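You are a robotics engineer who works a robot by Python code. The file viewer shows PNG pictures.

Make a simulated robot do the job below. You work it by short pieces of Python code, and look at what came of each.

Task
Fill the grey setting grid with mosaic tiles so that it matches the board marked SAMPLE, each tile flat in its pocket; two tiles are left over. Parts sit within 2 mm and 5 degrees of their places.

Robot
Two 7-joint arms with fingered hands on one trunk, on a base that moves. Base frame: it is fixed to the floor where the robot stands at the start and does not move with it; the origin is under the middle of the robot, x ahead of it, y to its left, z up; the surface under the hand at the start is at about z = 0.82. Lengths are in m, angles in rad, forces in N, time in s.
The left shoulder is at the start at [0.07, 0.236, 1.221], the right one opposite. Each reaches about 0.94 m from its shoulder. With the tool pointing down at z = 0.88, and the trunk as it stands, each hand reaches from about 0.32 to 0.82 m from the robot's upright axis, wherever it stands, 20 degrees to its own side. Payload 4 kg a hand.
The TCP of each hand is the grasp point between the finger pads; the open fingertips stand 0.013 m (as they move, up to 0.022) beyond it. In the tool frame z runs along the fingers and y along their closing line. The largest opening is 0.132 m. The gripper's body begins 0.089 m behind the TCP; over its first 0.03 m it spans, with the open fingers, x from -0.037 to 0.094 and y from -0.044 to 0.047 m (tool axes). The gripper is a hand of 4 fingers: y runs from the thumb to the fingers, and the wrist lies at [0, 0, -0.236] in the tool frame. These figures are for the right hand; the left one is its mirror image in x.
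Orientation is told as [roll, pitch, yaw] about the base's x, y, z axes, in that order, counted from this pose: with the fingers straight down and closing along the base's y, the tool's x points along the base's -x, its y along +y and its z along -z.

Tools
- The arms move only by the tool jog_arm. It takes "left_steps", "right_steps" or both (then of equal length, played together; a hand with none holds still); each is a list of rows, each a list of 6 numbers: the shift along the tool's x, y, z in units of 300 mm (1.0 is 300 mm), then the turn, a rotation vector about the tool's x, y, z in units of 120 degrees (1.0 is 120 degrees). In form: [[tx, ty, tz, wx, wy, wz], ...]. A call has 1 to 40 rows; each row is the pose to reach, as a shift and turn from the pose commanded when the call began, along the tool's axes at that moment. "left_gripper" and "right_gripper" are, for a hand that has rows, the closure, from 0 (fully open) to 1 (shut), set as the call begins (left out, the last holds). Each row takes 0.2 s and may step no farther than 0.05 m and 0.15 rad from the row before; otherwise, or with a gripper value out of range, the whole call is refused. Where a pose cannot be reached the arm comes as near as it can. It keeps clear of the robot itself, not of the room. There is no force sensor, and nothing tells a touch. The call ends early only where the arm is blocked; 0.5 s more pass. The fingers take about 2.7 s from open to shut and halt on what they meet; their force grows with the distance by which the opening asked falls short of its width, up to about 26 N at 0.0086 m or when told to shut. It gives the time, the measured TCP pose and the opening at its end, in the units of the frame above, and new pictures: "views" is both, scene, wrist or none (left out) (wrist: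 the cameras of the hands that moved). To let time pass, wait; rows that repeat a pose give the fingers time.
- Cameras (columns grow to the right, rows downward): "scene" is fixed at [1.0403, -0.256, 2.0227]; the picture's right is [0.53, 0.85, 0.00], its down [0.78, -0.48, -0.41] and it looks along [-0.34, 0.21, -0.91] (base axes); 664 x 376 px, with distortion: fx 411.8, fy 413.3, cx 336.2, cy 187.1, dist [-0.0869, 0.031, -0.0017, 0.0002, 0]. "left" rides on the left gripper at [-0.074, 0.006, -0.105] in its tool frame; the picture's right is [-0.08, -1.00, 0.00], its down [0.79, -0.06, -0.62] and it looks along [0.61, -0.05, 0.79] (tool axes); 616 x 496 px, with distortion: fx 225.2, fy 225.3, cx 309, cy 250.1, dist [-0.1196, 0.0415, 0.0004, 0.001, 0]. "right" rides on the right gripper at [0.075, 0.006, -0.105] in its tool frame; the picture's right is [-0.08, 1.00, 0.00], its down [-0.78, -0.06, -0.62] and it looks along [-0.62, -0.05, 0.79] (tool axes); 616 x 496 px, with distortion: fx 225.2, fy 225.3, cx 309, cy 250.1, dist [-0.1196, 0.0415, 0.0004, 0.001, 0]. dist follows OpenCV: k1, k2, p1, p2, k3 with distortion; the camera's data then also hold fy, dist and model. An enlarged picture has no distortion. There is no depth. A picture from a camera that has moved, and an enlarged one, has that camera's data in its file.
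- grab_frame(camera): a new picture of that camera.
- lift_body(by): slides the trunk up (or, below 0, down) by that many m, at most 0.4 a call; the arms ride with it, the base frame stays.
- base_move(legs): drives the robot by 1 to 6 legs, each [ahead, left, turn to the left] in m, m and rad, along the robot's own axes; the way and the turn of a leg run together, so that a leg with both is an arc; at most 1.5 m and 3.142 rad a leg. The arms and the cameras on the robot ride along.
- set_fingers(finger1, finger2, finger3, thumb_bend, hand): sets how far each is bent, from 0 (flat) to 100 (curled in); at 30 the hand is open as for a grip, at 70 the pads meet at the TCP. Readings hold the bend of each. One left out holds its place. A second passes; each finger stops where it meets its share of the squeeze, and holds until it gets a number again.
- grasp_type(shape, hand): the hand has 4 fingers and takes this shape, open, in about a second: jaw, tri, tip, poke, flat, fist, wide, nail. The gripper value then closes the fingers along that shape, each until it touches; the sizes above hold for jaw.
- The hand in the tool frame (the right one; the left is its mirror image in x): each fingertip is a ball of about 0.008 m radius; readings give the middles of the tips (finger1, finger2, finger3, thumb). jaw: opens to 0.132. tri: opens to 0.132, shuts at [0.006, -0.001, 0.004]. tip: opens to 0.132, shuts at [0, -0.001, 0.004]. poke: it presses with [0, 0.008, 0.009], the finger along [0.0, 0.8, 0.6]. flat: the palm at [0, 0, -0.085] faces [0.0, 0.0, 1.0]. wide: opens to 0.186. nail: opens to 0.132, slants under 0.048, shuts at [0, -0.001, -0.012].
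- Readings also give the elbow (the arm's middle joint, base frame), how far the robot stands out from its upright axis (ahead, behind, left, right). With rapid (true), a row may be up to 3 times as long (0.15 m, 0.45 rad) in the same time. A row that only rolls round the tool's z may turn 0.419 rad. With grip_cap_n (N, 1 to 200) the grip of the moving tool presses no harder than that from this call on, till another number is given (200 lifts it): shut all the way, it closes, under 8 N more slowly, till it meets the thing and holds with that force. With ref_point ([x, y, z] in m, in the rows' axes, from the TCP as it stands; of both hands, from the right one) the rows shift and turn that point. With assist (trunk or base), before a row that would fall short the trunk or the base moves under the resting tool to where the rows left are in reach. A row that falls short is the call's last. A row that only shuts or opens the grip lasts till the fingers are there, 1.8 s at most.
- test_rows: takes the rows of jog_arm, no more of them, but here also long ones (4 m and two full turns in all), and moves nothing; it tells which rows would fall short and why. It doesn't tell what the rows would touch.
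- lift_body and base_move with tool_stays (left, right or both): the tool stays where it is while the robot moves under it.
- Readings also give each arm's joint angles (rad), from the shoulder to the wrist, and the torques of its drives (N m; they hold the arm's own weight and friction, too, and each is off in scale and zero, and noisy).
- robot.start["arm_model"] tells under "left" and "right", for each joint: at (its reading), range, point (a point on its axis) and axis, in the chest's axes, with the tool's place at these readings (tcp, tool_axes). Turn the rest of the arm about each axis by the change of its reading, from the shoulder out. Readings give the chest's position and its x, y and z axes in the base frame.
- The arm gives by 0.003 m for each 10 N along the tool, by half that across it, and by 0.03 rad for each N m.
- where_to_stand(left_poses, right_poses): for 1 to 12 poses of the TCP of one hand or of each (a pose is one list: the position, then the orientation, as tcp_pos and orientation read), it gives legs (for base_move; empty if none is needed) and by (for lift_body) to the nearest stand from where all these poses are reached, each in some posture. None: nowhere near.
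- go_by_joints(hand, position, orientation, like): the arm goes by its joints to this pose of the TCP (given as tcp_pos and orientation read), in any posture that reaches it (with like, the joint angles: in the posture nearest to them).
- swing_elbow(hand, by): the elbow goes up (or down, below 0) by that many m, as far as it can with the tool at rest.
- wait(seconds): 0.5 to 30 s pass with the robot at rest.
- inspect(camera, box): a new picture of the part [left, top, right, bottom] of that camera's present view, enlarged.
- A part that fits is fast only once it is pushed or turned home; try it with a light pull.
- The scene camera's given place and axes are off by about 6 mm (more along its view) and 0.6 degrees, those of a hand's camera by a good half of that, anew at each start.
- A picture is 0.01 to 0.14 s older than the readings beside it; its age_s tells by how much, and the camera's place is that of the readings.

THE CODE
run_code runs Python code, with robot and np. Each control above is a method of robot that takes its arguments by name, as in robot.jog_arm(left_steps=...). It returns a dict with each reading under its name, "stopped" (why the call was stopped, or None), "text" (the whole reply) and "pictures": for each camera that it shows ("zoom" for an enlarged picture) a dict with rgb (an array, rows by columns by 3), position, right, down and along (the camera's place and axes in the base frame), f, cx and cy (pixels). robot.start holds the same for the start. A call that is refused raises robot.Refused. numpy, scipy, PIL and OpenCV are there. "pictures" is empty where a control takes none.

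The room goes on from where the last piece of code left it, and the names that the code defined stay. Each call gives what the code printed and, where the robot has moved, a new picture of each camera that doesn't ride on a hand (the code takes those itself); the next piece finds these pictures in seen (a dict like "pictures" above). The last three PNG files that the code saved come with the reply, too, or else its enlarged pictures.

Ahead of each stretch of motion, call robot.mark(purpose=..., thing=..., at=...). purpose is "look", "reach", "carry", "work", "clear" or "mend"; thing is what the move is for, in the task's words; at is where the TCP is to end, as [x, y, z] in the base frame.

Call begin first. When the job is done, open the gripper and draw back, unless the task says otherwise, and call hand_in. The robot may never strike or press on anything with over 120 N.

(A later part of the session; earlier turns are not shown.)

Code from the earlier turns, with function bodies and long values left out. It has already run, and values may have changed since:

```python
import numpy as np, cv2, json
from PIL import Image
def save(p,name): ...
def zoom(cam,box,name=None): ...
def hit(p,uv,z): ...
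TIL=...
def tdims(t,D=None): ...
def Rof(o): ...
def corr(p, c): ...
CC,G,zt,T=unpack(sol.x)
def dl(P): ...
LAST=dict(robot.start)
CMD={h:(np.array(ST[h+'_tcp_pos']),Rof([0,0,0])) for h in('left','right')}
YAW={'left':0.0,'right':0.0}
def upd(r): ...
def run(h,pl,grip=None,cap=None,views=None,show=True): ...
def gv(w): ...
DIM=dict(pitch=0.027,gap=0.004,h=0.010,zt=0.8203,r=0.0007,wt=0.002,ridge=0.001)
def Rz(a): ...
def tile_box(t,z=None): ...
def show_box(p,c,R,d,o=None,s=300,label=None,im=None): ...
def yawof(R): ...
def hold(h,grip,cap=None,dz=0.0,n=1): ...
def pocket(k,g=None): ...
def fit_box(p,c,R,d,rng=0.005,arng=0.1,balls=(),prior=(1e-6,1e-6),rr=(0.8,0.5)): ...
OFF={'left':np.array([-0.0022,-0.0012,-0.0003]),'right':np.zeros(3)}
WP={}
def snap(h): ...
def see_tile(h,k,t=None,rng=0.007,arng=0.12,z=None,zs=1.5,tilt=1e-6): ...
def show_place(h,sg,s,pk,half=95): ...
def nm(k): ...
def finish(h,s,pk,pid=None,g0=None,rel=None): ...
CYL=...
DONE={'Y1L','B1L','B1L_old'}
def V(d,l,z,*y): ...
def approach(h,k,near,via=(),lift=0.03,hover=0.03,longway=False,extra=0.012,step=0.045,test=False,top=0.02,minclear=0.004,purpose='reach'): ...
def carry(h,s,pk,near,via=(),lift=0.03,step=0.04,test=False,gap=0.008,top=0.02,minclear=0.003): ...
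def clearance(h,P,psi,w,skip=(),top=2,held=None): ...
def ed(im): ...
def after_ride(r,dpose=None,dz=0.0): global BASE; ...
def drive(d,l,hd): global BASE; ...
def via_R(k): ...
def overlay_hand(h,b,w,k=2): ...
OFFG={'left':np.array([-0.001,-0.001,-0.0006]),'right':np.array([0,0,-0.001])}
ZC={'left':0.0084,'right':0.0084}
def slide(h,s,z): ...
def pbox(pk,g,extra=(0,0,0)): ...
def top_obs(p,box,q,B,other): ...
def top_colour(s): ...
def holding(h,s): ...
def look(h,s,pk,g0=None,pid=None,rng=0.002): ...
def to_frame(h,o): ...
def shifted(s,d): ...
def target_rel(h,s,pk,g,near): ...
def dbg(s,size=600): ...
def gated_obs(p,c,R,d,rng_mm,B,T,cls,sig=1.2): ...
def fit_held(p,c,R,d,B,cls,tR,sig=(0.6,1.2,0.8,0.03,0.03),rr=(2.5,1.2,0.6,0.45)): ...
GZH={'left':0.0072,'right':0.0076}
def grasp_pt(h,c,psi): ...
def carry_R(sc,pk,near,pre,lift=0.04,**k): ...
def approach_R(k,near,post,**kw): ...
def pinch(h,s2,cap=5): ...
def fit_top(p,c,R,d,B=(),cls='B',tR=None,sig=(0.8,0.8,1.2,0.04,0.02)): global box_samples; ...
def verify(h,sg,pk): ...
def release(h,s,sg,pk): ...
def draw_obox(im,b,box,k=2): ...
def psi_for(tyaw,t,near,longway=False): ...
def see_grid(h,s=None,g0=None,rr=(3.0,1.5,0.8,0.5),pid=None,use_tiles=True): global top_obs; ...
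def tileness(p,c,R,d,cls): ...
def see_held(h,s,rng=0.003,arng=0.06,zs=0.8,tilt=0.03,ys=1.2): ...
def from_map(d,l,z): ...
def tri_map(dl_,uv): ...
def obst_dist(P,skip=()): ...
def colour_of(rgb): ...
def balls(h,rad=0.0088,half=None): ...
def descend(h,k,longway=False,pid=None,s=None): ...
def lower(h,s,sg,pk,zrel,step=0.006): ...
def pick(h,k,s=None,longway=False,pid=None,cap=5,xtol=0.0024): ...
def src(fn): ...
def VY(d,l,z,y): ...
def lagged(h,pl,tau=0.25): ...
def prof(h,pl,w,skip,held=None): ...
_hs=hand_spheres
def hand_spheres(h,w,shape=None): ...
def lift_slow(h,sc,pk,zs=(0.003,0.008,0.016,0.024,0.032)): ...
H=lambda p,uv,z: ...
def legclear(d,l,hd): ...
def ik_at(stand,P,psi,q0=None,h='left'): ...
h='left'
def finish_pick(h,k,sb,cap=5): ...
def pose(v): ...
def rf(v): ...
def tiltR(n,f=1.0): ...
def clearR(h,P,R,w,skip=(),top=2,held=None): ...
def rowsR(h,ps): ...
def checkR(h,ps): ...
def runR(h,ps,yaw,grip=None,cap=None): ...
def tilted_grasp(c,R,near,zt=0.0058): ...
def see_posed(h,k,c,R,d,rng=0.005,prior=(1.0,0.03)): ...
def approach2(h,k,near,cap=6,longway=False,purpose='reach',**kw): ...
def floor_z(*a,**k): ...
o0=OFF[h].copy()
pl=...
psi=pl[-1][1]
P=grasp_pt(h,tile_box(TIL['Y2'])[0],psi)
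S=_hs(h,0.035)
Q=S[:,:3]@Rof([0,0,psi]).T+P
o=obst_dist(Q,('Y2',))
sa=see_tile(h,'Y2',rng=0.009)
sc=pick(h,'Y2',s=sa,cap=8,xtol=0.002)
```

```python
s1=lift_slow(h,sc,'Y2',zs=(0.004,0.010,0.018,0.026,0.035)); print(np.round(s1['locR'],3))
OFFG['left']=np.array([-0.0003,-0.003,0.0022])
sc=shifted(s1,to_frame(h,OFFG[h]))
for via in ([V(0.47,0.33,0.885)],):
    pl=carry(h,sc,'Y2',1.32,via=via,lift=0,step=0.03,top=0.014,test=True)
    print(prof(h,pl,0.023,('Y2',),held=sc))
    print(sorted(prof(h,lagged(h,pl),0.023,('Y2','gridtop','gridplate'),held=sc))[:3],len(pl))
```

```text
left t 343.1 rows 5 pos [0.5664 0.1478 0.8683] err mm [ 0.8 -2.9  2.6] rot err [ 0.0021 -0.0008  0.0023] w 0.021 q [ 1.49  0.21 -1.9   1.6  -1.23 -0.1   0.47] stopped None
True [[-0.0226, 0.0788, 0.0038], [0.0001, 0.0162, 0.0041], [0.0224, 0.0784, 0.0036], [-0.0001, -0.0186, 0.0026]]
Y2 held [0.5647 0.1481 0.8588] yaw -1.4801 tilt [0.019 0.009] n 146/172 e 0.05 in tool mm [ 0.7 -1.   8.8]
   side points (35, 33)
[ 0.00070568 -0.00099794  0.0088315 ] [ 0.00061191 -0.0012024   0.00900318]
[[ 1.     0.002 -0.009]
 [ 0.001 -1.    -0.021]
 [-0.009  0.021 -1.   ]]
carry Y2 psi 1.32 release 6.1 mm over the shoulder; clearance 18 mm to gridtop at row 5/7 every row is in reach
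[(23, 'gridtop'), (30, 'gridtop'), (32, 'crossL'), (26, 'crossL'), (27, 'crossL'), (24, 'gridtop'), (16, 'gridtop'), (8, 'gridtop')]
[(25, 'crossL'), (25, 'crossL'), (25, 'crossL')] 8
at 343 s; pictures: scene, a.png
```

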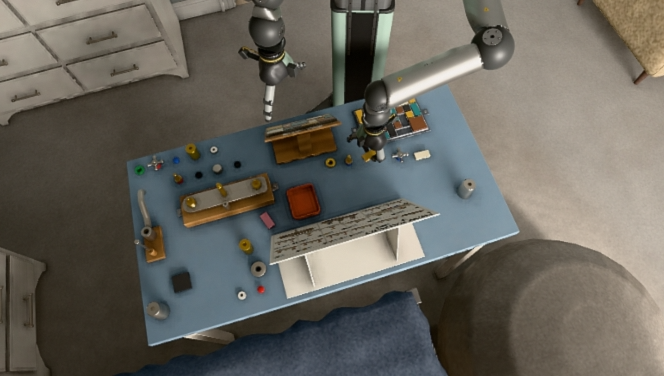

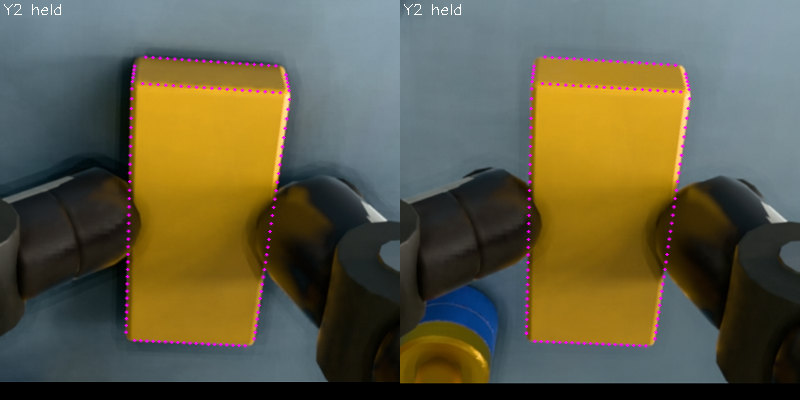

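```python
carry(h,sc,'Y2',1.32,via=[V(0.47,0.33,0.885)],lift=0,step=0.03,top=0.014)
sd,sg,v,worst=look(h,sc,'Y2',rng=0.003)
print(v,worst,sg['g']-G,sg['e'],sg['n'],np.round(sd['locR'],3))
Image.fromarray(np.hstack([show_place(h,sg,sd,'Y2',120),dbg(sd,500)])).save('a.png')
```

```text
carry Y2 psi 1.32 release 6.1 mm over the shoulder; clearance 18 mm to gridtop at row 5/7 every row is in reach
left t 345.1 rows 8 pos [0.5389 0.3044 0.8589] err mm [-0.9 -3.5  2.6] rot err [0.0007 0.0029 0.006 ] w 0.021 q [ 1.48  0.58 -2.02  2.1  -1.17 -0.3   0.23] stopped None
Y2 held [0.5402 0.3041 0.8497] yaw -1.8143 tilt [ 0.036 -0.   ] n 145/172 e 0.04 in tool mm [ 0.6 -0.9  8.8]
   side points (35, 32)
   depth by size/by x: used 8.8 (x says 8.8) colour [195 146  23]
grid [ 0.4809  0.2916 -0.2478  0.027   0.8306] vs G mm [-0.4  0.6  0. ] dyaw 0.0002 tilt [-0.001   0.0045] n walls 62 tiles 340 e 0.078
tile off pocket: d 0.42 l -0.44 mm, yaw 0.25 deg, underside above wall shoulder 14.2 mm
[ 0.42439792 -0.43646074 19.12434193] 0.513115178060912 [-3.62496627e-04  6.26255340e-04  1.74550699e-04  0.00000000e+00
  2.55172722e-05] 0.07781452799047567 402 [[ 1.     0.    -0.009]
 [ 0.    -0.999 -0.032]
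 [-0.009  0.032 -0.999]]
at 345 s; pictures: scene, a.png
```

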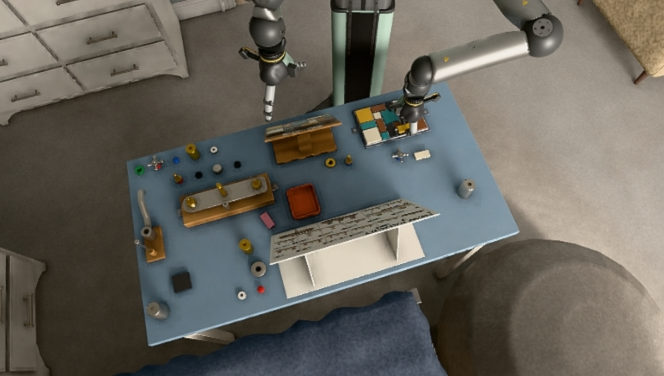

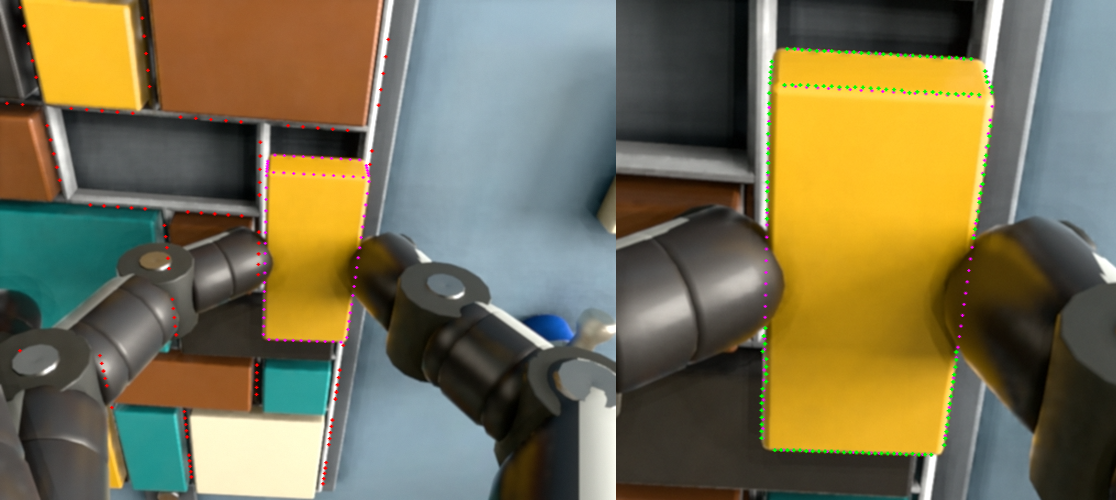

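```python
ok,sf,sg,q=finish(h,sd,'Y2',g0=sg['g'])
print(ok)
if q is not None: Image.fromarray(q['im']).save('b.png')
```

```text
Y2 held [0.5402 0.3041 0.8498] yaw -1.8154 tilt [ 0.04  -0.002] n 145/172 e 0.05 in tool mm [ 0.5 -0.9  8.7]
   side points (35, 32)
   depth by size/by x: used 8.8 (x says 8.8) colour [183 137  21]
grid [ 0.481   0.2916 -0.2475  0.027   0.8303] vs G mm [-0.3  0.6 -0.3] dyaw 0.0005 tilt [-0.0024  0.0025] n walls 62 tiles 330 e 0.05
tile off pocket: d 0.32 l -0.46 mm, yaw 0.17 deg, underside above wall shoulder 14.5 mm
left t 346.0 rows 3 pos [0.5391 0.3058 0.8492] err mm [-0.5 -2.5  1.2] rot err [0.0017 0.0027 0.0099] w 0.021 q [ 1.46  0.57 -2.02  2.08 -1.16 -0.32  0.21] stopped None
Y2 held [0.5401 0.3046 0.8415] yaw -1.8156 tilt [ 0.038 -0.001] n 145/172 e 0.06 in tool mm [ 0.6 -0.9  8.7]
   side points (35, 32)
   depth by size/by x: used 8.8 (x says 8.8) colour [194 146  21]
grid [ 0.482   0.2908 -0.2469  0.027   0.8319] vs G mm [ 0.7 -0.2  1.4] dyaw 0.0011 tilt [-0.0017  0.0004] n walls 66 tiles 310 e 0.047
tile off pocket: d -1.07 l 0.48 mm, yaw 0.12 deg, underside above wall shoulder 4.5 mm
left t 346.6 rows 1 pos [0.5393 0.3046 0.8526] err mm [-1.3 -3.   2.9] rot err [-0.0008 -0.0029  0.004 ] w 0.021 q [ 1.47  0.57 -2.02  2.09 -1.16 -0.33  0.21] stopped None
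Y2 held [0.5411 0.3039 0.8433] yaw -1.8206 tilt [ 0.031 -0.   ] n 142/172 e 0.06 in tool mm [ 0.5 -0.9  8.6]
   side points (32, 32)
   depth by size/by x: used 8.7 (x says 8.8) colour [192 145  21]
grid [ 0.4814  0.2914 -0.2457  0.027   0.8317] vs G mm [0.1 0.3 1.2] dyaw 0.0023 tilt [-0.0022  0.0014] n walls 57 tiles 318 e 0.044
tile off pocket: d 0.80 l -0.44 mm, yaw -0.23 deg, underside above wall shoulder 6.5 mm
left t 348.1 rows 1 pos [0.5392 0.3045 0.8526] err mm [-1.4 -3.1  2.9] rot err [-0.0008 -0.0029  0.002 ] w 0.0356 q [ 1.47  0.57 -2.02  2.09 -1.16 -0.33  0.21] stopped None
Y2 in Y2 [0.54   0.3042 0.8322] yaw -0.2448 tilt [0.003 0.011] n 133/136 e 0.04 in tool mm [ 0.4  0.2 19.8]
tile off pocket: d -0.29 l -0.30 mm, yaw 0.05 deg, underside above wall shoulder -4.5 mm
   if flat on the floor: d -0.29 l -0.22 colour Y
True
at 348 s; pictures: scene, a.png, b.png
```

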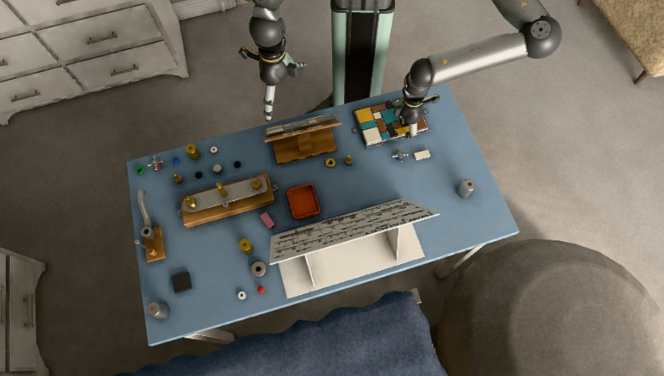

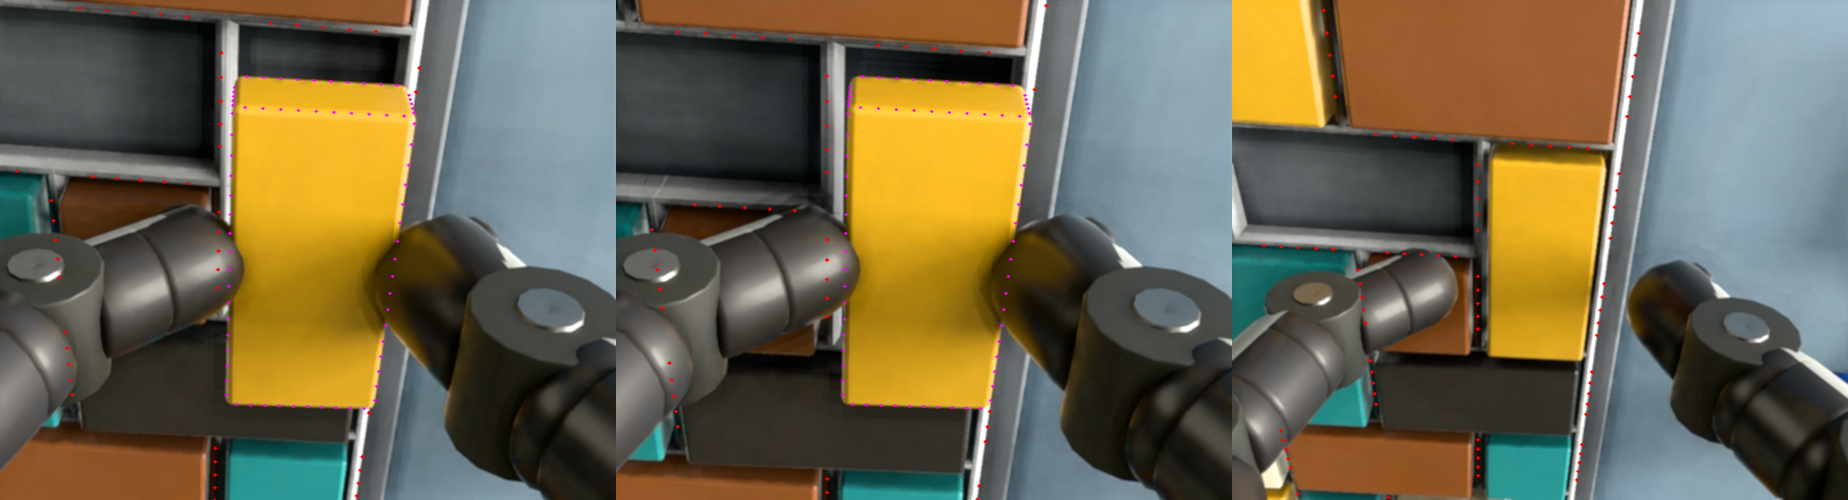

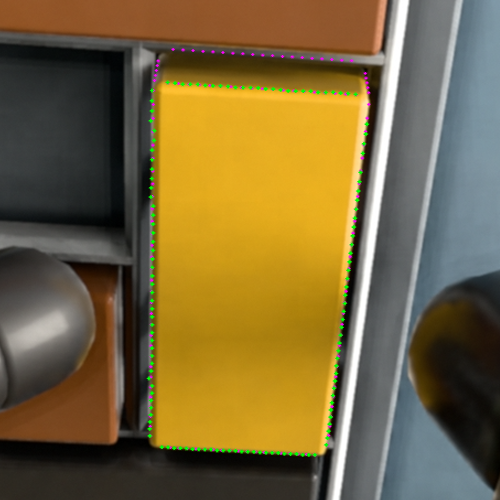

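```python
to_frame(h,np.array([-0.002,-0.002,0.002]))
pl=approach(h,'C2L',1.29,via=[],lift=0.02,step=0.035,top=0.012,test=True)
print(prof(h,pl,0.035,('C2L',)))
approach2(h,'C2L',1.29,cap=8,via=[],lift=0.02,step=0.035,top=0.012)
sa=see_tile(h,'C2L',rng=0.009); Image.fromarray(np.hstack([cv2.resize(sa['base']['rgb'].astype(np.uint8),(621,500)),dbg(sa,500)])).save('a.png')
print(LAST['left_joint torques'],LAST['left_fingertips'],LAST['left_bend'])
```

```text
approach C2L psi 1.29 clearance 13 mm to gridtop at row 6/7 every row is in reach
[(13, 'gridtop'), (18, 'gridtop'), (23, 'gridtop'), (24, 'gridtop'), (25, 'gridtop'), (21, 'gridtop'), (14, 'gridtop')]
approach C2L psi 1.29 clearance 13 mm to gridtop at row 6/7 every row is in reach
left t 350.0 rows 7 pos [0.6424 0.306  0.8623] err mm [-1.1 -1.7  2.1] rot err [-0.0005 -0.0019  0.0074] w 0.036 q [ 1.53  0.68 -2.01  1.87 -1.13 -0.16 -0.11] stopped None
C2L lying [0.6409 0.3047 0.825 ] yaw -1.8471 tilt [ 0. -0.] n 128/129 e 0.07 in tool mm [ 1.1  0.4 37.2]
[16.98, -0.13, 7.16, 2.49, -0.09, 0.13, -0.02] [[-0.0225, 0.1021, -0.0126], [0.0005, 0.0247, 0.0051], [0.0234, 0.1025, -0.0126], [-0.0002, -0.0272, 0.0032]] [1.0, 60.0, 2.0, 59.0]
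at 350 s; pictures: scene, a.png
```

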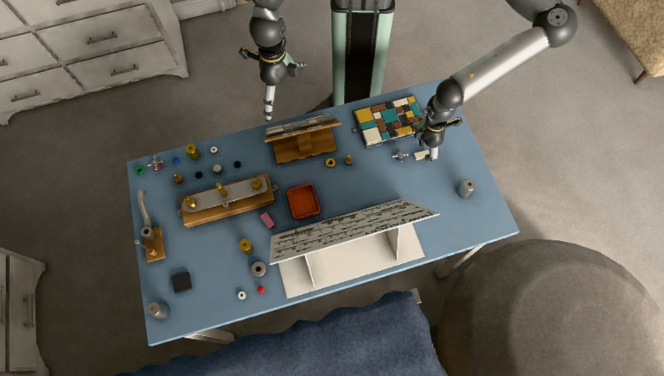

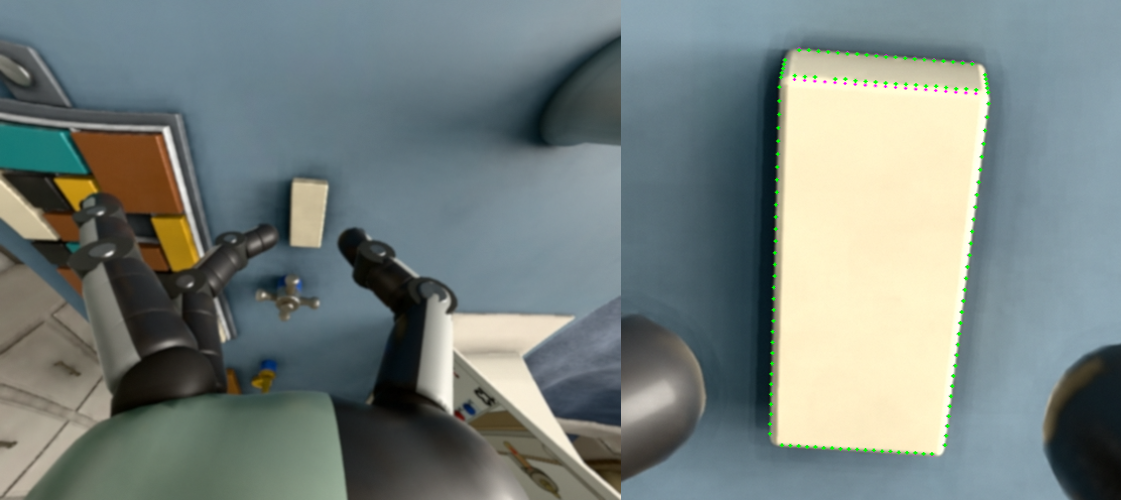

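```python
GZH['left']=0.0075
sa,sb=descend(h,'C2L',s=sa)
print(LAST['left_joint torques'],LAST['left_fingertips'],LAST['left_bend'])
Image.fromarray(np.hstack([cv2.resize(sb['base']['rgb'].astype(np.uint8),(745,600)),dbg(sb,600)])).save('a.png')
```

```text
left t 351.4 rows 5 pos [0.6426 0.3056 0.8345] err mm [ 0.7 -2.1  4. ] rot err [-0.0018 -0.0026  0.0007] w 0.0361 q [ 1.48  0.66 -2.03  1.81 -1.08 -0.2  -0.16] stopped None
C2L lying [0.6397 0.3045 0.824 ] yaw -1.8476 tilt [-0. -0.] n 115/129 e 0.05 in tool mm [ 1.2 -0.1  8.4]
   TCP height by the readings 0.834
[15.81, -0.4, 6.36, 2.56, 0.06, 0.32, 0.01] [[-0.0225, 0.1021, -0.0126], [0.0005, 0.0247, 0.0051], [0.0234, 0.1025, -0.0126], [-0.0002, -0.0272, 0.0032]] [1.0, 60.0, 2.0, 59.0]
at 351 s; pictures: scene, a.png
```

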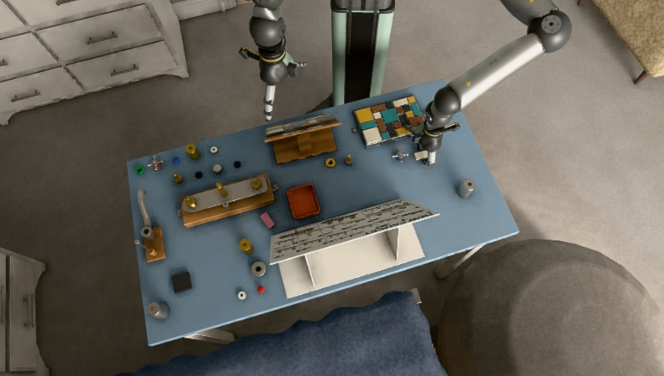

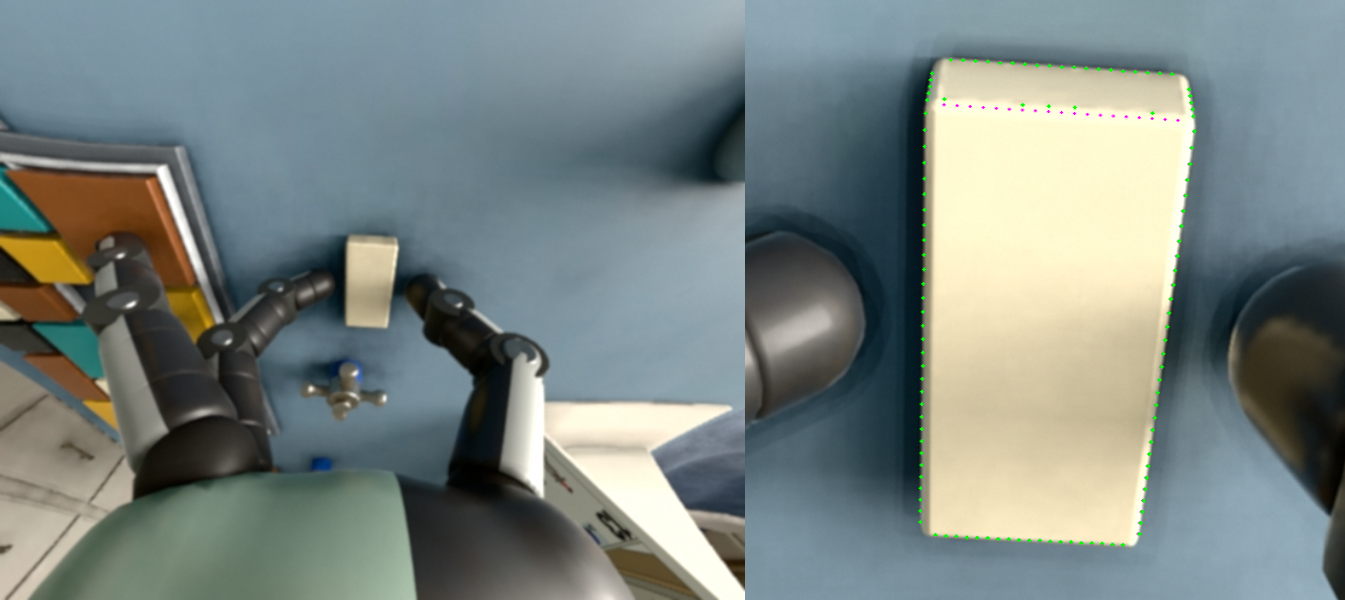

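```python
r=upd(robot.set_fingers(finger1=0,finger3=0,finger2=68,thumb_bend=68,hand='left'))
print(r['time'],r['left_width'],r['left_fingertips'],r['left_bend'],r['left_joint torques'],r['stopped'],r['left_shape'])
s=dict(sb); s['loc']=np.array([sb['loc'][0],0.0,sb['loc'][2]])
sc=see_held(h,s,rng=0.004,zs=0.5,tilt=0.015,ys=3); print(np.round(sc['locR'],3))
Image.fromarray(np.hstack([cv2.resize(sc['base']['rgb'].astype(np.uint8),(745,600)),dbg(sc,600)])).save('a.png')
```

```text
352.7 0.1167 [[-0.0231, 0.1035, -0.0129], [-0.0003, 0.0222, 0.0067], [0.023, 0.1024, -0.0127], [0.0001, -0.0253, 0.0046]] [0.0, 61.0, 1.0, 62.0] [13.82, -0.56, 5.45, 3.24, 0.21, 0.6, 0.03] None fingers
C2L held [0.6388 0.305  0.823 ] yaw -1.8466 tilt [-0.007 -0.006] n 105/172 e 0.03 in tool mm [1.  1.  9.4]
   side points (33, 20)
[[ 1.    -0.001  0.008]
 [-0.001 -1.    -0.001]
 [ 0.008  0.001 -1.   ]]
at 353 s; pictures: scene, a.png
```

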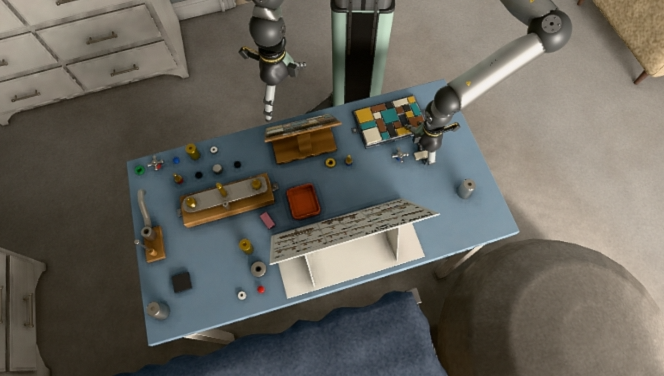

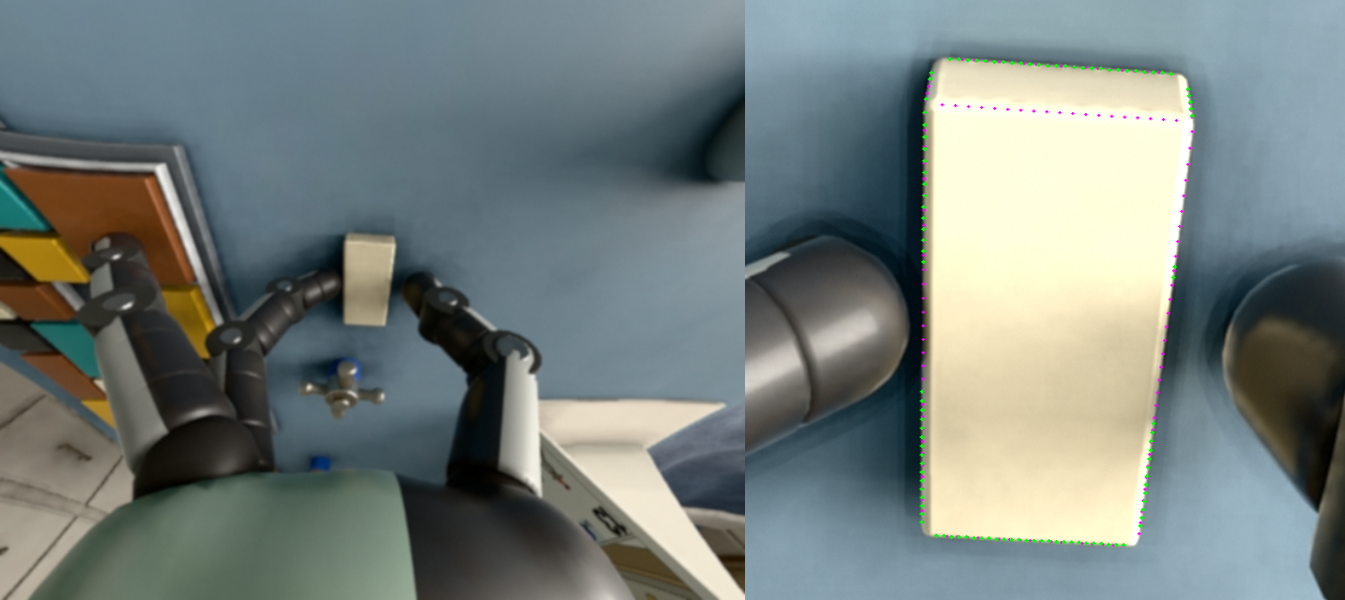

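```python
r=run(h,[(CMD[h][0]+[0,0,0.0016],YAW[h])]*3)
print(r['left_fingertips'],r['left_bend'],r['left_joint torques'],r['left_shape'])
sc=see_held(h,s,rng=0.004,zs=0.8,tilt=0.015,ys=3); print(np.round(sc['locR'],3))
Image.fromarray(np.hstack([cv2.resize(sc['base']['rgb'].astype(np.uint8),(745,600)),dbg(sc,600)])).save('a.png')
```

```text
left t 353.5 rows 3 pos [0.6412 0.3054 0.836 ] err mm [-0.7 -2.3  3.9] rot err [0.0003 0.001  0.0007] w 0.1166 q [ 1.48  0.66 -2.03  1.82 -1.08 -0.19 -0.16] stopped None
[[-0.0231, 0.1035, -0.0129], [-0.0002, 0.0192, 0.006], [0.023, 0.1024, -0.0127], [0.0001, -0.0253, 0.0046]] [0.0, 62.0, 1.0, 62.0] [15.13, -0.67, 6.14, 1.61, 0.14, 0.17, -0.08] fingers
C2L held [0.6401 0.3046 0.824 ] yaw -1.8467 tilt [-0.005 -0.001] n 109/172 e 0.04 in tool mm [ 1.  -0.5 10.1]
   side points (31, 23)
[[ 1.    -0.003  0.002]
 [-0.003 -1.     0.005]
 [ 0.002 -0.005 -1.   ]]
at 353 s; pictures: scene, a.png
```

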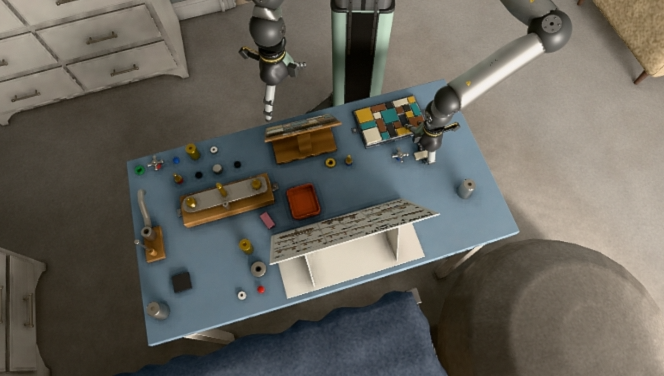

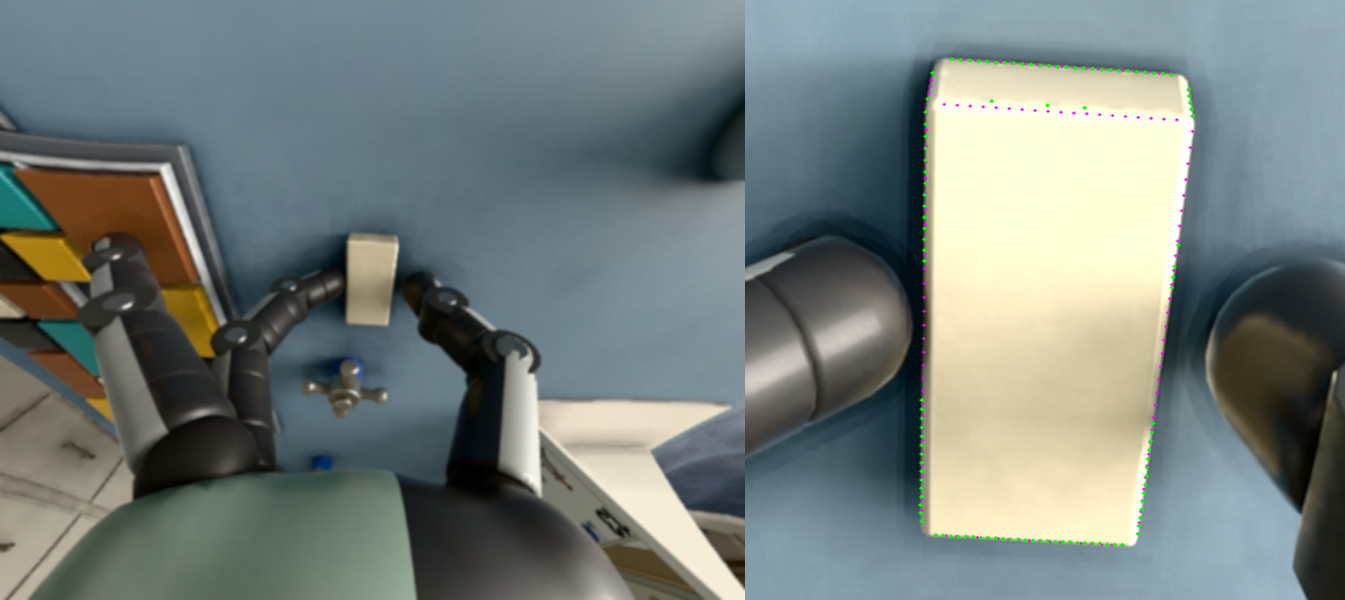

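```python
r=upd(robot.set_fingers(finger2=70,thumb_bend=70,hand='left'))
print(r['time'],r['left_fingertips'],r['left_bend'],r['left_joint torques'],r['left_tcp_pos'])
s=dict(sc); s['loc']=np.array([sc['loc'][0],0.0,sc['loc'][2]])
sc=see_held(h,s,rng=0.004,zs=0.8,tilt=0.015,ys=3); print(np.round(sc['locR'],3))
Image.fromarray(np.hstack([cv2.resize(sc['base']['rgb'].astype(np.uint8),(745,600)),dbg(sc,600)])).save('a.png')
```

```text
354.3 [[-0.0231, 0.1035, -0.0129], [0.0002, 0.0191, 0.0064], [0.023, 0.1024, -0.0127], [0.0003, -0.0229, 0.0059]] [0.0, 62.0, 1.0, 65.0] [15.82, -0.38, 5.71, 1.38, 0.25, -0.02, -0.04] [0.6413, 0.3066, 0.8368]
C2L held [0.6407 0.3046 0.8231] yaw -1.8479 tilt [-0.002 -0.002] n 126/172 e 0.05 in tool mm [ 0.8 -1.  11. ]
   side points (33, 34)
[[ 1.    -0.003  0.002]
 [-0.003 -1.     0.003]
 [ 0.002 -0.003 -1.   ]]
at 354 s; pictures: scene, a.png
```

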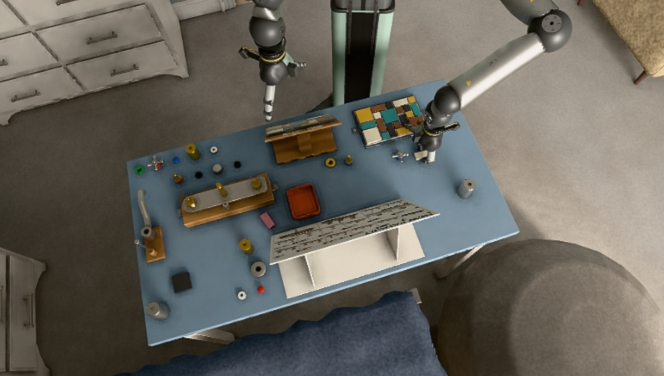

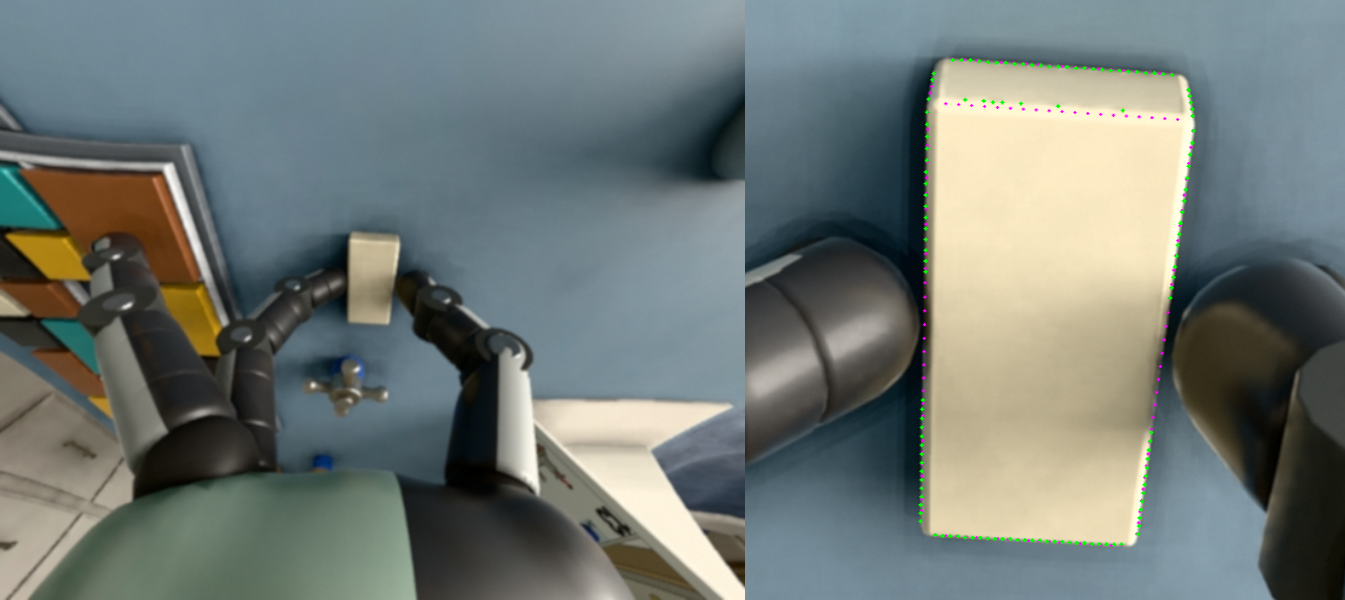

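```python
r=hold(h,gv(0.032),cap=8,dz=-0.0016,n=2)
print(r['left_fingertips'],r['left_bend'],r['left_joint torques'],r['left_shape'])
sb=see_tile(h,'C2L',t=list(sc['c'][:2])+[yawof(sc['R'])]+[2,1],z=WP[h][0][2]-ZC[h]-DIM['h']/2,rng=0.003,arng=0.03,zs=0.6)
Image.fromarray(np.hstack([cv2.resize(sb['base']['rgb'].astype(np.uint8),(745,600)),dbg(sb,600)])).save('a.png')
```

```text
left t 355.2 rows 2 pos [0.6408 0.3057 0.8356] err mm [-1.1 -2.   5.1] rot err [0.0022 0.0004 0.0007] w 0.0184 q [ 1.48  0.66 -2.03  1.82 -1.08 -0.2  -0.16] stopped None
[[-0.0231, 0.1035, -0.0129], [-0.0003, 0.0201, 0.0065], [0.023, 0.1024, -0.0127], [-0.0004, -0.0229, 0.0047]] [0.0, 62.0, 1.0, 64.0] [14.14, -1.26, 5.64, 1.57, 0.58, 0.08, -0.02] tip
C2L lying [0.6406 0.3051 0.8227] yaw -1.8471 tilt [-0. -0.] n 125/129 e 0.07 in tool mm [ 0.4 -0.8  9.7]
at 355 s; pictures: scene, a.png
```

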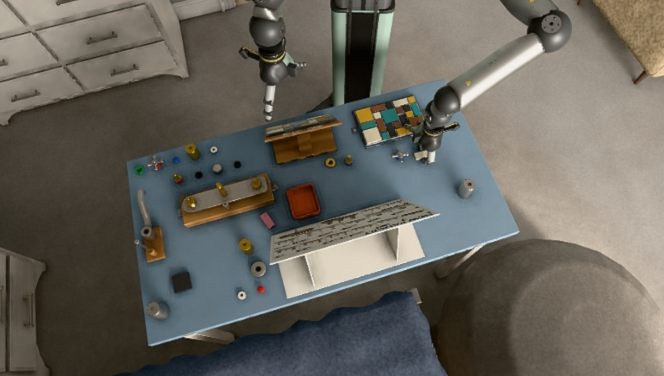

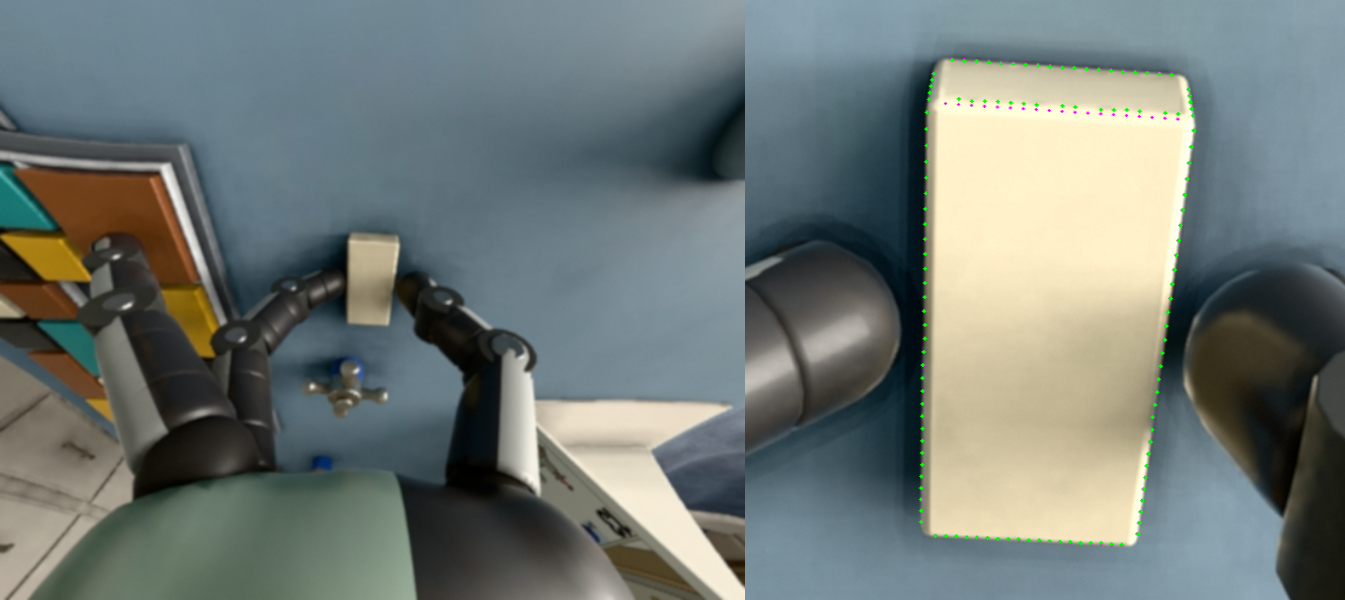

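```python
r=upd(robot.wait(seconds=0.5))
print(r['time'],r['left_width'],r['left_fingertips'],r['left_bend'],r['left_joint torques'],r['left_tcp_pos'])
sb=see_tile(h,'C2L',t=list(sc['c'][:2])+[yawof(sc['R'])]+[2,1],z=WP[h][0][2]-ZC[h]-DIM['h']/2,rng=0.003,arng=0.03,zs=0.6)
Image.fromarray(np.hstack([cv2.resize(sb['base']['rgb'].astype(np.uint8),(745,600)),dbg(sb,600)])).save('a.png')
```

```text
355.8 0.038 [[-0.0237, 0.1016, -0.0122], [-0.0005, 0.0247, 0.0054], [0.0227, 0.1017, -0.0117], [-0.0003, -0.0291, 0.0034]] [1.0, 60.0, 2.0, 58.0] [15.6, 0.71, 5.88, 2.64, -0.12, 0.25, -0.04] [0.6415, 0.3046, 0.8346]
C2L lying [0.6403 0.3057 0.8241] yaw -1.8473 tilt [ 0. -0.] n 127/129 e 0.05 in tool mm [-0.1 -0.4  8.4]
at 356 s; pictures: scene, a.png
```

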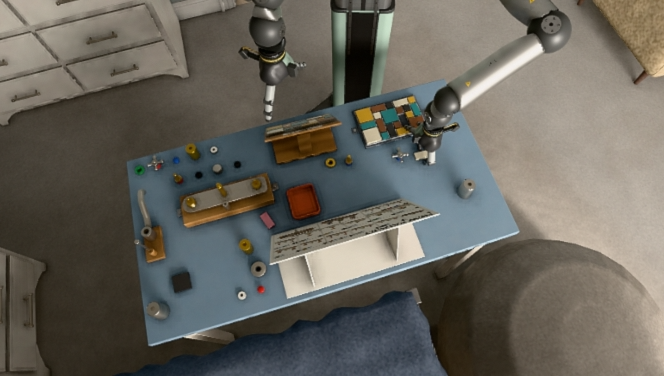

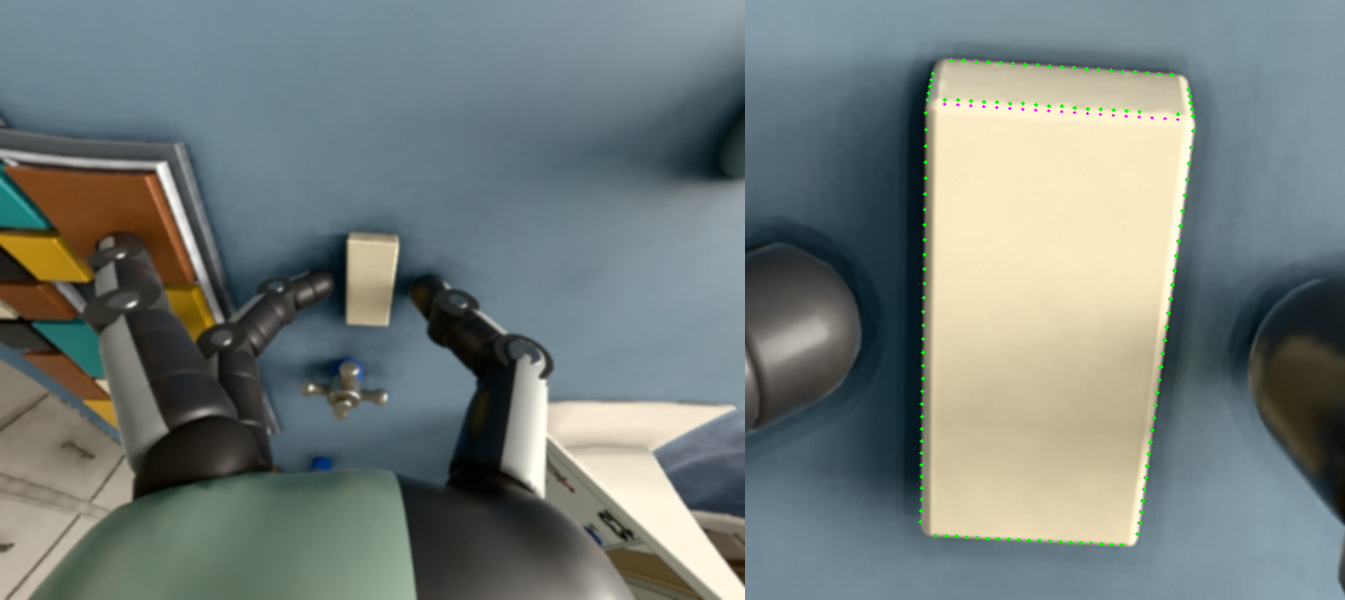

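```python
robot.mark(purpose='carry',thing=nm('C2L'),at=[float(a) for a in pocket('C2b',G)[:2]]+[0.845])
p0=CMD[h][0].copy()
r=run(h,[(p0+[0,0,z],YAW[h]) for z in (0,0,0,0.002,0.006,0.013,0.021,0.029,0.036)],grip=gv(0.015),cap=8)
print(r['left_fingertips'],r['left_bend'])
s=dict(sb); s['loc']=np.array([sb['loc'][0],-0.001,0.0088])
s1=see_held(h,s,rng=0.004,zs=0.8,tilt=0.03,ys=3); print(holding(h,s1),np.round(s1['locR'],3))
Image.fromarray(np.hstack([cv2.resize(s1['base']['rgb'].astype(np.uint8),(745,600)),dbg(s1,600)])).save('a.png')
```

```text
left t 358.2 rows 9 pos [0.6425 0.3053 0.8678] err mm [ 0.6 -2.4  1.3] rot err [0.0003 0.001  0.0007] w 0.0218 q [ 1.53  0.68 -2.    1.88 -1.15 -0.16 -0.12] stopped None
[[-0.0226, 0.0894, -0.0011], [-0.0002, 0.0149, 0.0037], [0.0232, 0.0899, -0.0011], [0.0004, -0.021, 0.0031]] [15.0, 66.0, 14.0, 63.0]
C2L held [0.6417 0.305  0.859 ] yaw -1.8562 tilt [-0.031  0.001] n 120/172 e 0.03 in tool mm [ 0.2 -1.9  9.5]
   side points (34, 34)
True [[ 1.     0.008  0.009]
 [ 0.007 -1.     0.03 ]
 [ 0.009 -0.03  -1.   ]]
at 358 s; pictures: scene, a.png
```

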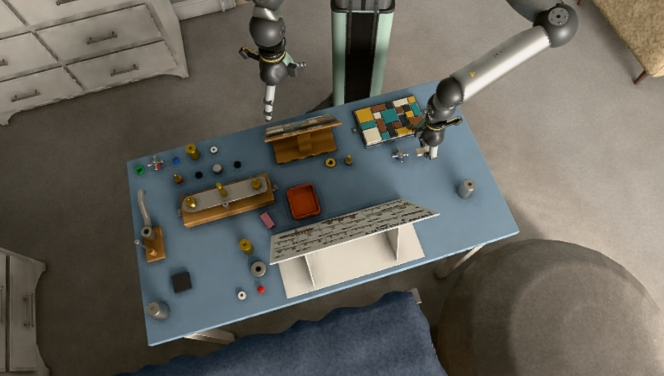

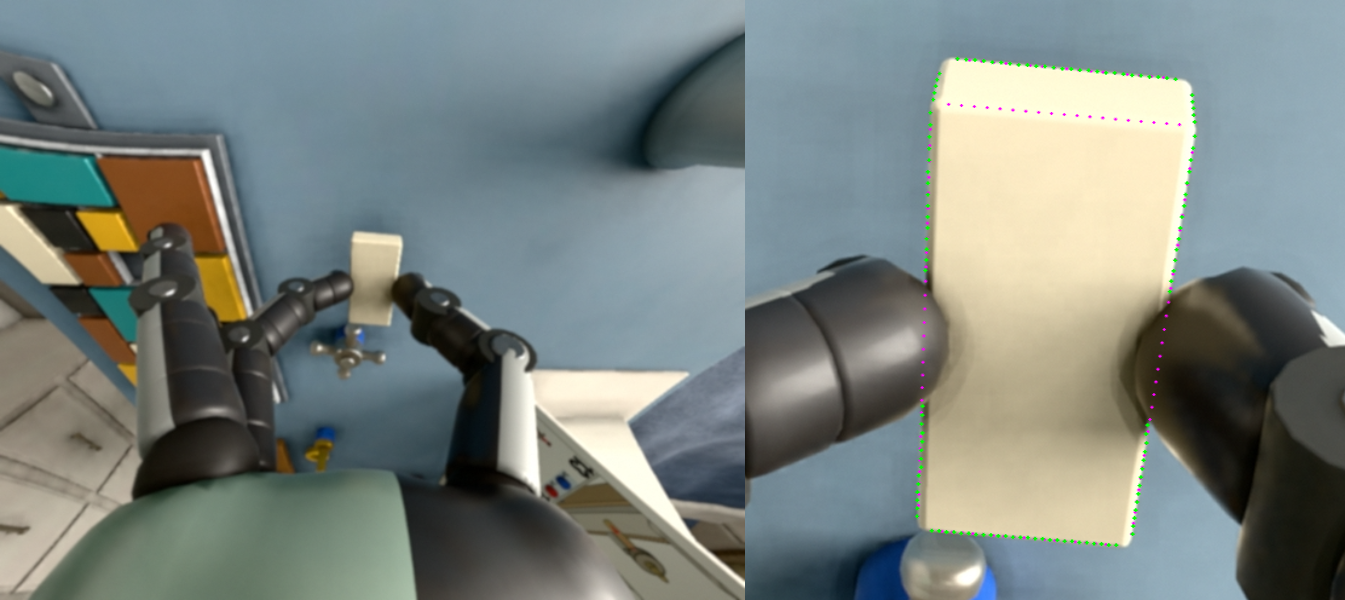

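```python
s1=slide(h,s1,0.0093); s1['xref']=s1['loc'][0]
OFFG['left']=np.array([-0.0005,-0.0028,0.0022])
sc=shifted(s1,to_frame(h,OFFG[h]))
via=[V(0.49,0.452,0.882)]
pl=carry(h,sc,'C2b',-0.25,via=via,lift=0,step=0.03,top=0.012,test=True)
print(prof(h,pl,0.023,('C2L',),held=sc))
m=sorted(prof(h,lagged(h,pl),0.023,('C2L','gridtop','gridplate'),held=sc))[:3]; print(m,len(pl)); assert m[0][0]>12
carry(h,sc,'C2b',-0.25,via=via,lift=0,step=0.03,top=0.012)
sd,sg,v,worst=look(h,sc,'C2b',rng=0.003)
print(v,worst,sg['g']-G,sg['e'],sg['n'],np.round(sd['locR'],3))
Image.fromarray(np.hstack([show_place(h,sg,sd,'C2b',120),dbg(sd,500)])).save('a.png')
```

```text
carry C2L psi -0.24 release 6.1 mm over the shoulder; clearance 17 mm to gridtop at row 10/12 every row is in reach
[(21, 'gridtop'), (20, 'crossL'), (23, 'crossL'), (30, 'gridtop'), (30, 'gridtop'), (29, 'gridtop'), (28, 'gridtop'), (26, 'gridtop'), (25, 'gridtop'), (23, 'gridtop'), (21, 'gridtop'), (16, 'gridtop'), (8, 'gridtop')]
[(20, 'crossL'), (20, 'crossL'), (21, 'crossL')] 13
carry C2L psi -0.24 release 6.1 mm over the shoulder; clearance 17 mm to gridtop at row 10/12 every row is in reach
left t 361.3 rows 13 pos [0.5053 0.3279 0.8577] err mm [-0.1 -3.8  1. ] rot err [ 0.0017 -0.0014  0.0061] w 0.014 q [ 1.56  0.53 -2.16  2.22 -1.08 -0.36 -1.21] stopped None
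Traceback (most recent call last):
  File "code194", line 9, in <module>
    sd,sg,v,worst=look(h,sc,'C2b',rng=0.003)
                  ~~~~^^^^^^^^^^^^^^^^^^^^^^
  File "code63", line 50, in look
    assert holding(h,s),'PINCH EMPTY %s'%LAST[h+'_width']
           ~~~~~~~^^^^^
AssertionError: PINCH EMPTY 0.014
at 361 s; pictures: scene
```

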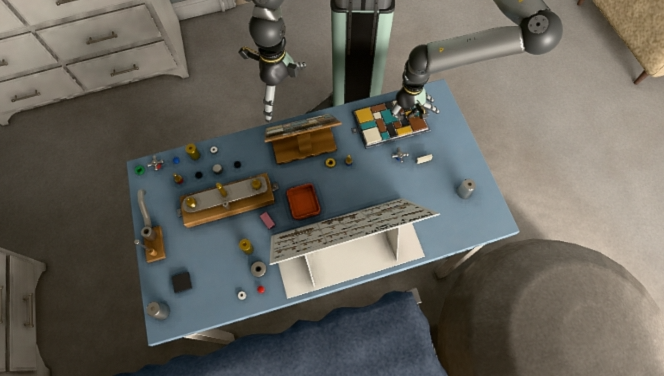

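```python
DONE.discard('C2L')
Z=zoom('scene',[388,138,452,182],'a.png'); p=corr(Z,CC['scene'])
b=snap(h); save(b,'b.png'); print(LAST['left_fingertips'],LAST['left_bend'])
```

```text
[[-0.0231, 0.103, -0.0116], [0.001, 0.0152, 0.0055], [0.0226, 0.1022, -0.0117], [-0.0009, -0.0171, 0.0033]] [1.0, 65.0, 2.0, 66.0]
at 361 s; pictures: a.png, b.png
```

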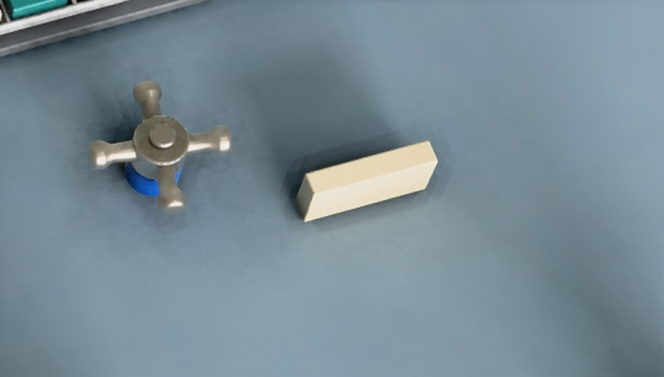

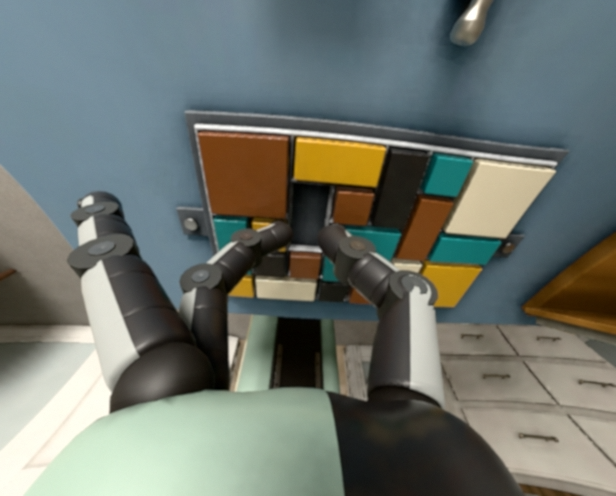

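```python
d2=tdims(TIL['C2L']); dS=np.array([d2[0],d2[2],d2[1]])
top=hit(p,np.array([(306,174),(429,141),(437,161),(313,193)],float),DIM['zt']+dS[2]); print(top)
c0=top.mean(0); c0[2]=DIM['zt']+dS[2]/2; ax=(top[1]+top[2]-top[0]-top[3]); y0=np.arctan2(ax[1],ax[0])
cS,RS,o,e,_=fit_box(p,c0,Rz(y0),dS,0.003,0.06); print(cS,yawof(RS),e,len(o['S']),o['n'],'d,l',dl(cS[:2]),'old',dl(np.array(TIL['C2L'][:2])))
Image.fromarray(show_box(p,cS,RS,dS,o,s=500)).save('a.png')
Zc=zoom('scene',[392,146,410,166]); 
print(CYL['crossL'], dl(hit(p,np.array([(162,137)],float),0.852)[0][:2]))
```

```text
[[0.65028331 0.27627535 0.84304181]
 [0.66293912 0.32410272 0.84304181]
 [0.67135425 0.32162665 0.84304181]
 [0.65816005 0.27385448 0.84304181]]
[0.66059034 0.29910103 0.83152023] 1.3145932449526998 0.06678477220322333 159 165 d,l [0.56605541 0.45323536] old [0.54713946 0.45413497]
(0.535, 0.379, 0.028, 0.032) [0.53533962 0.37941029]
at 361 s; pictures: a.png
```

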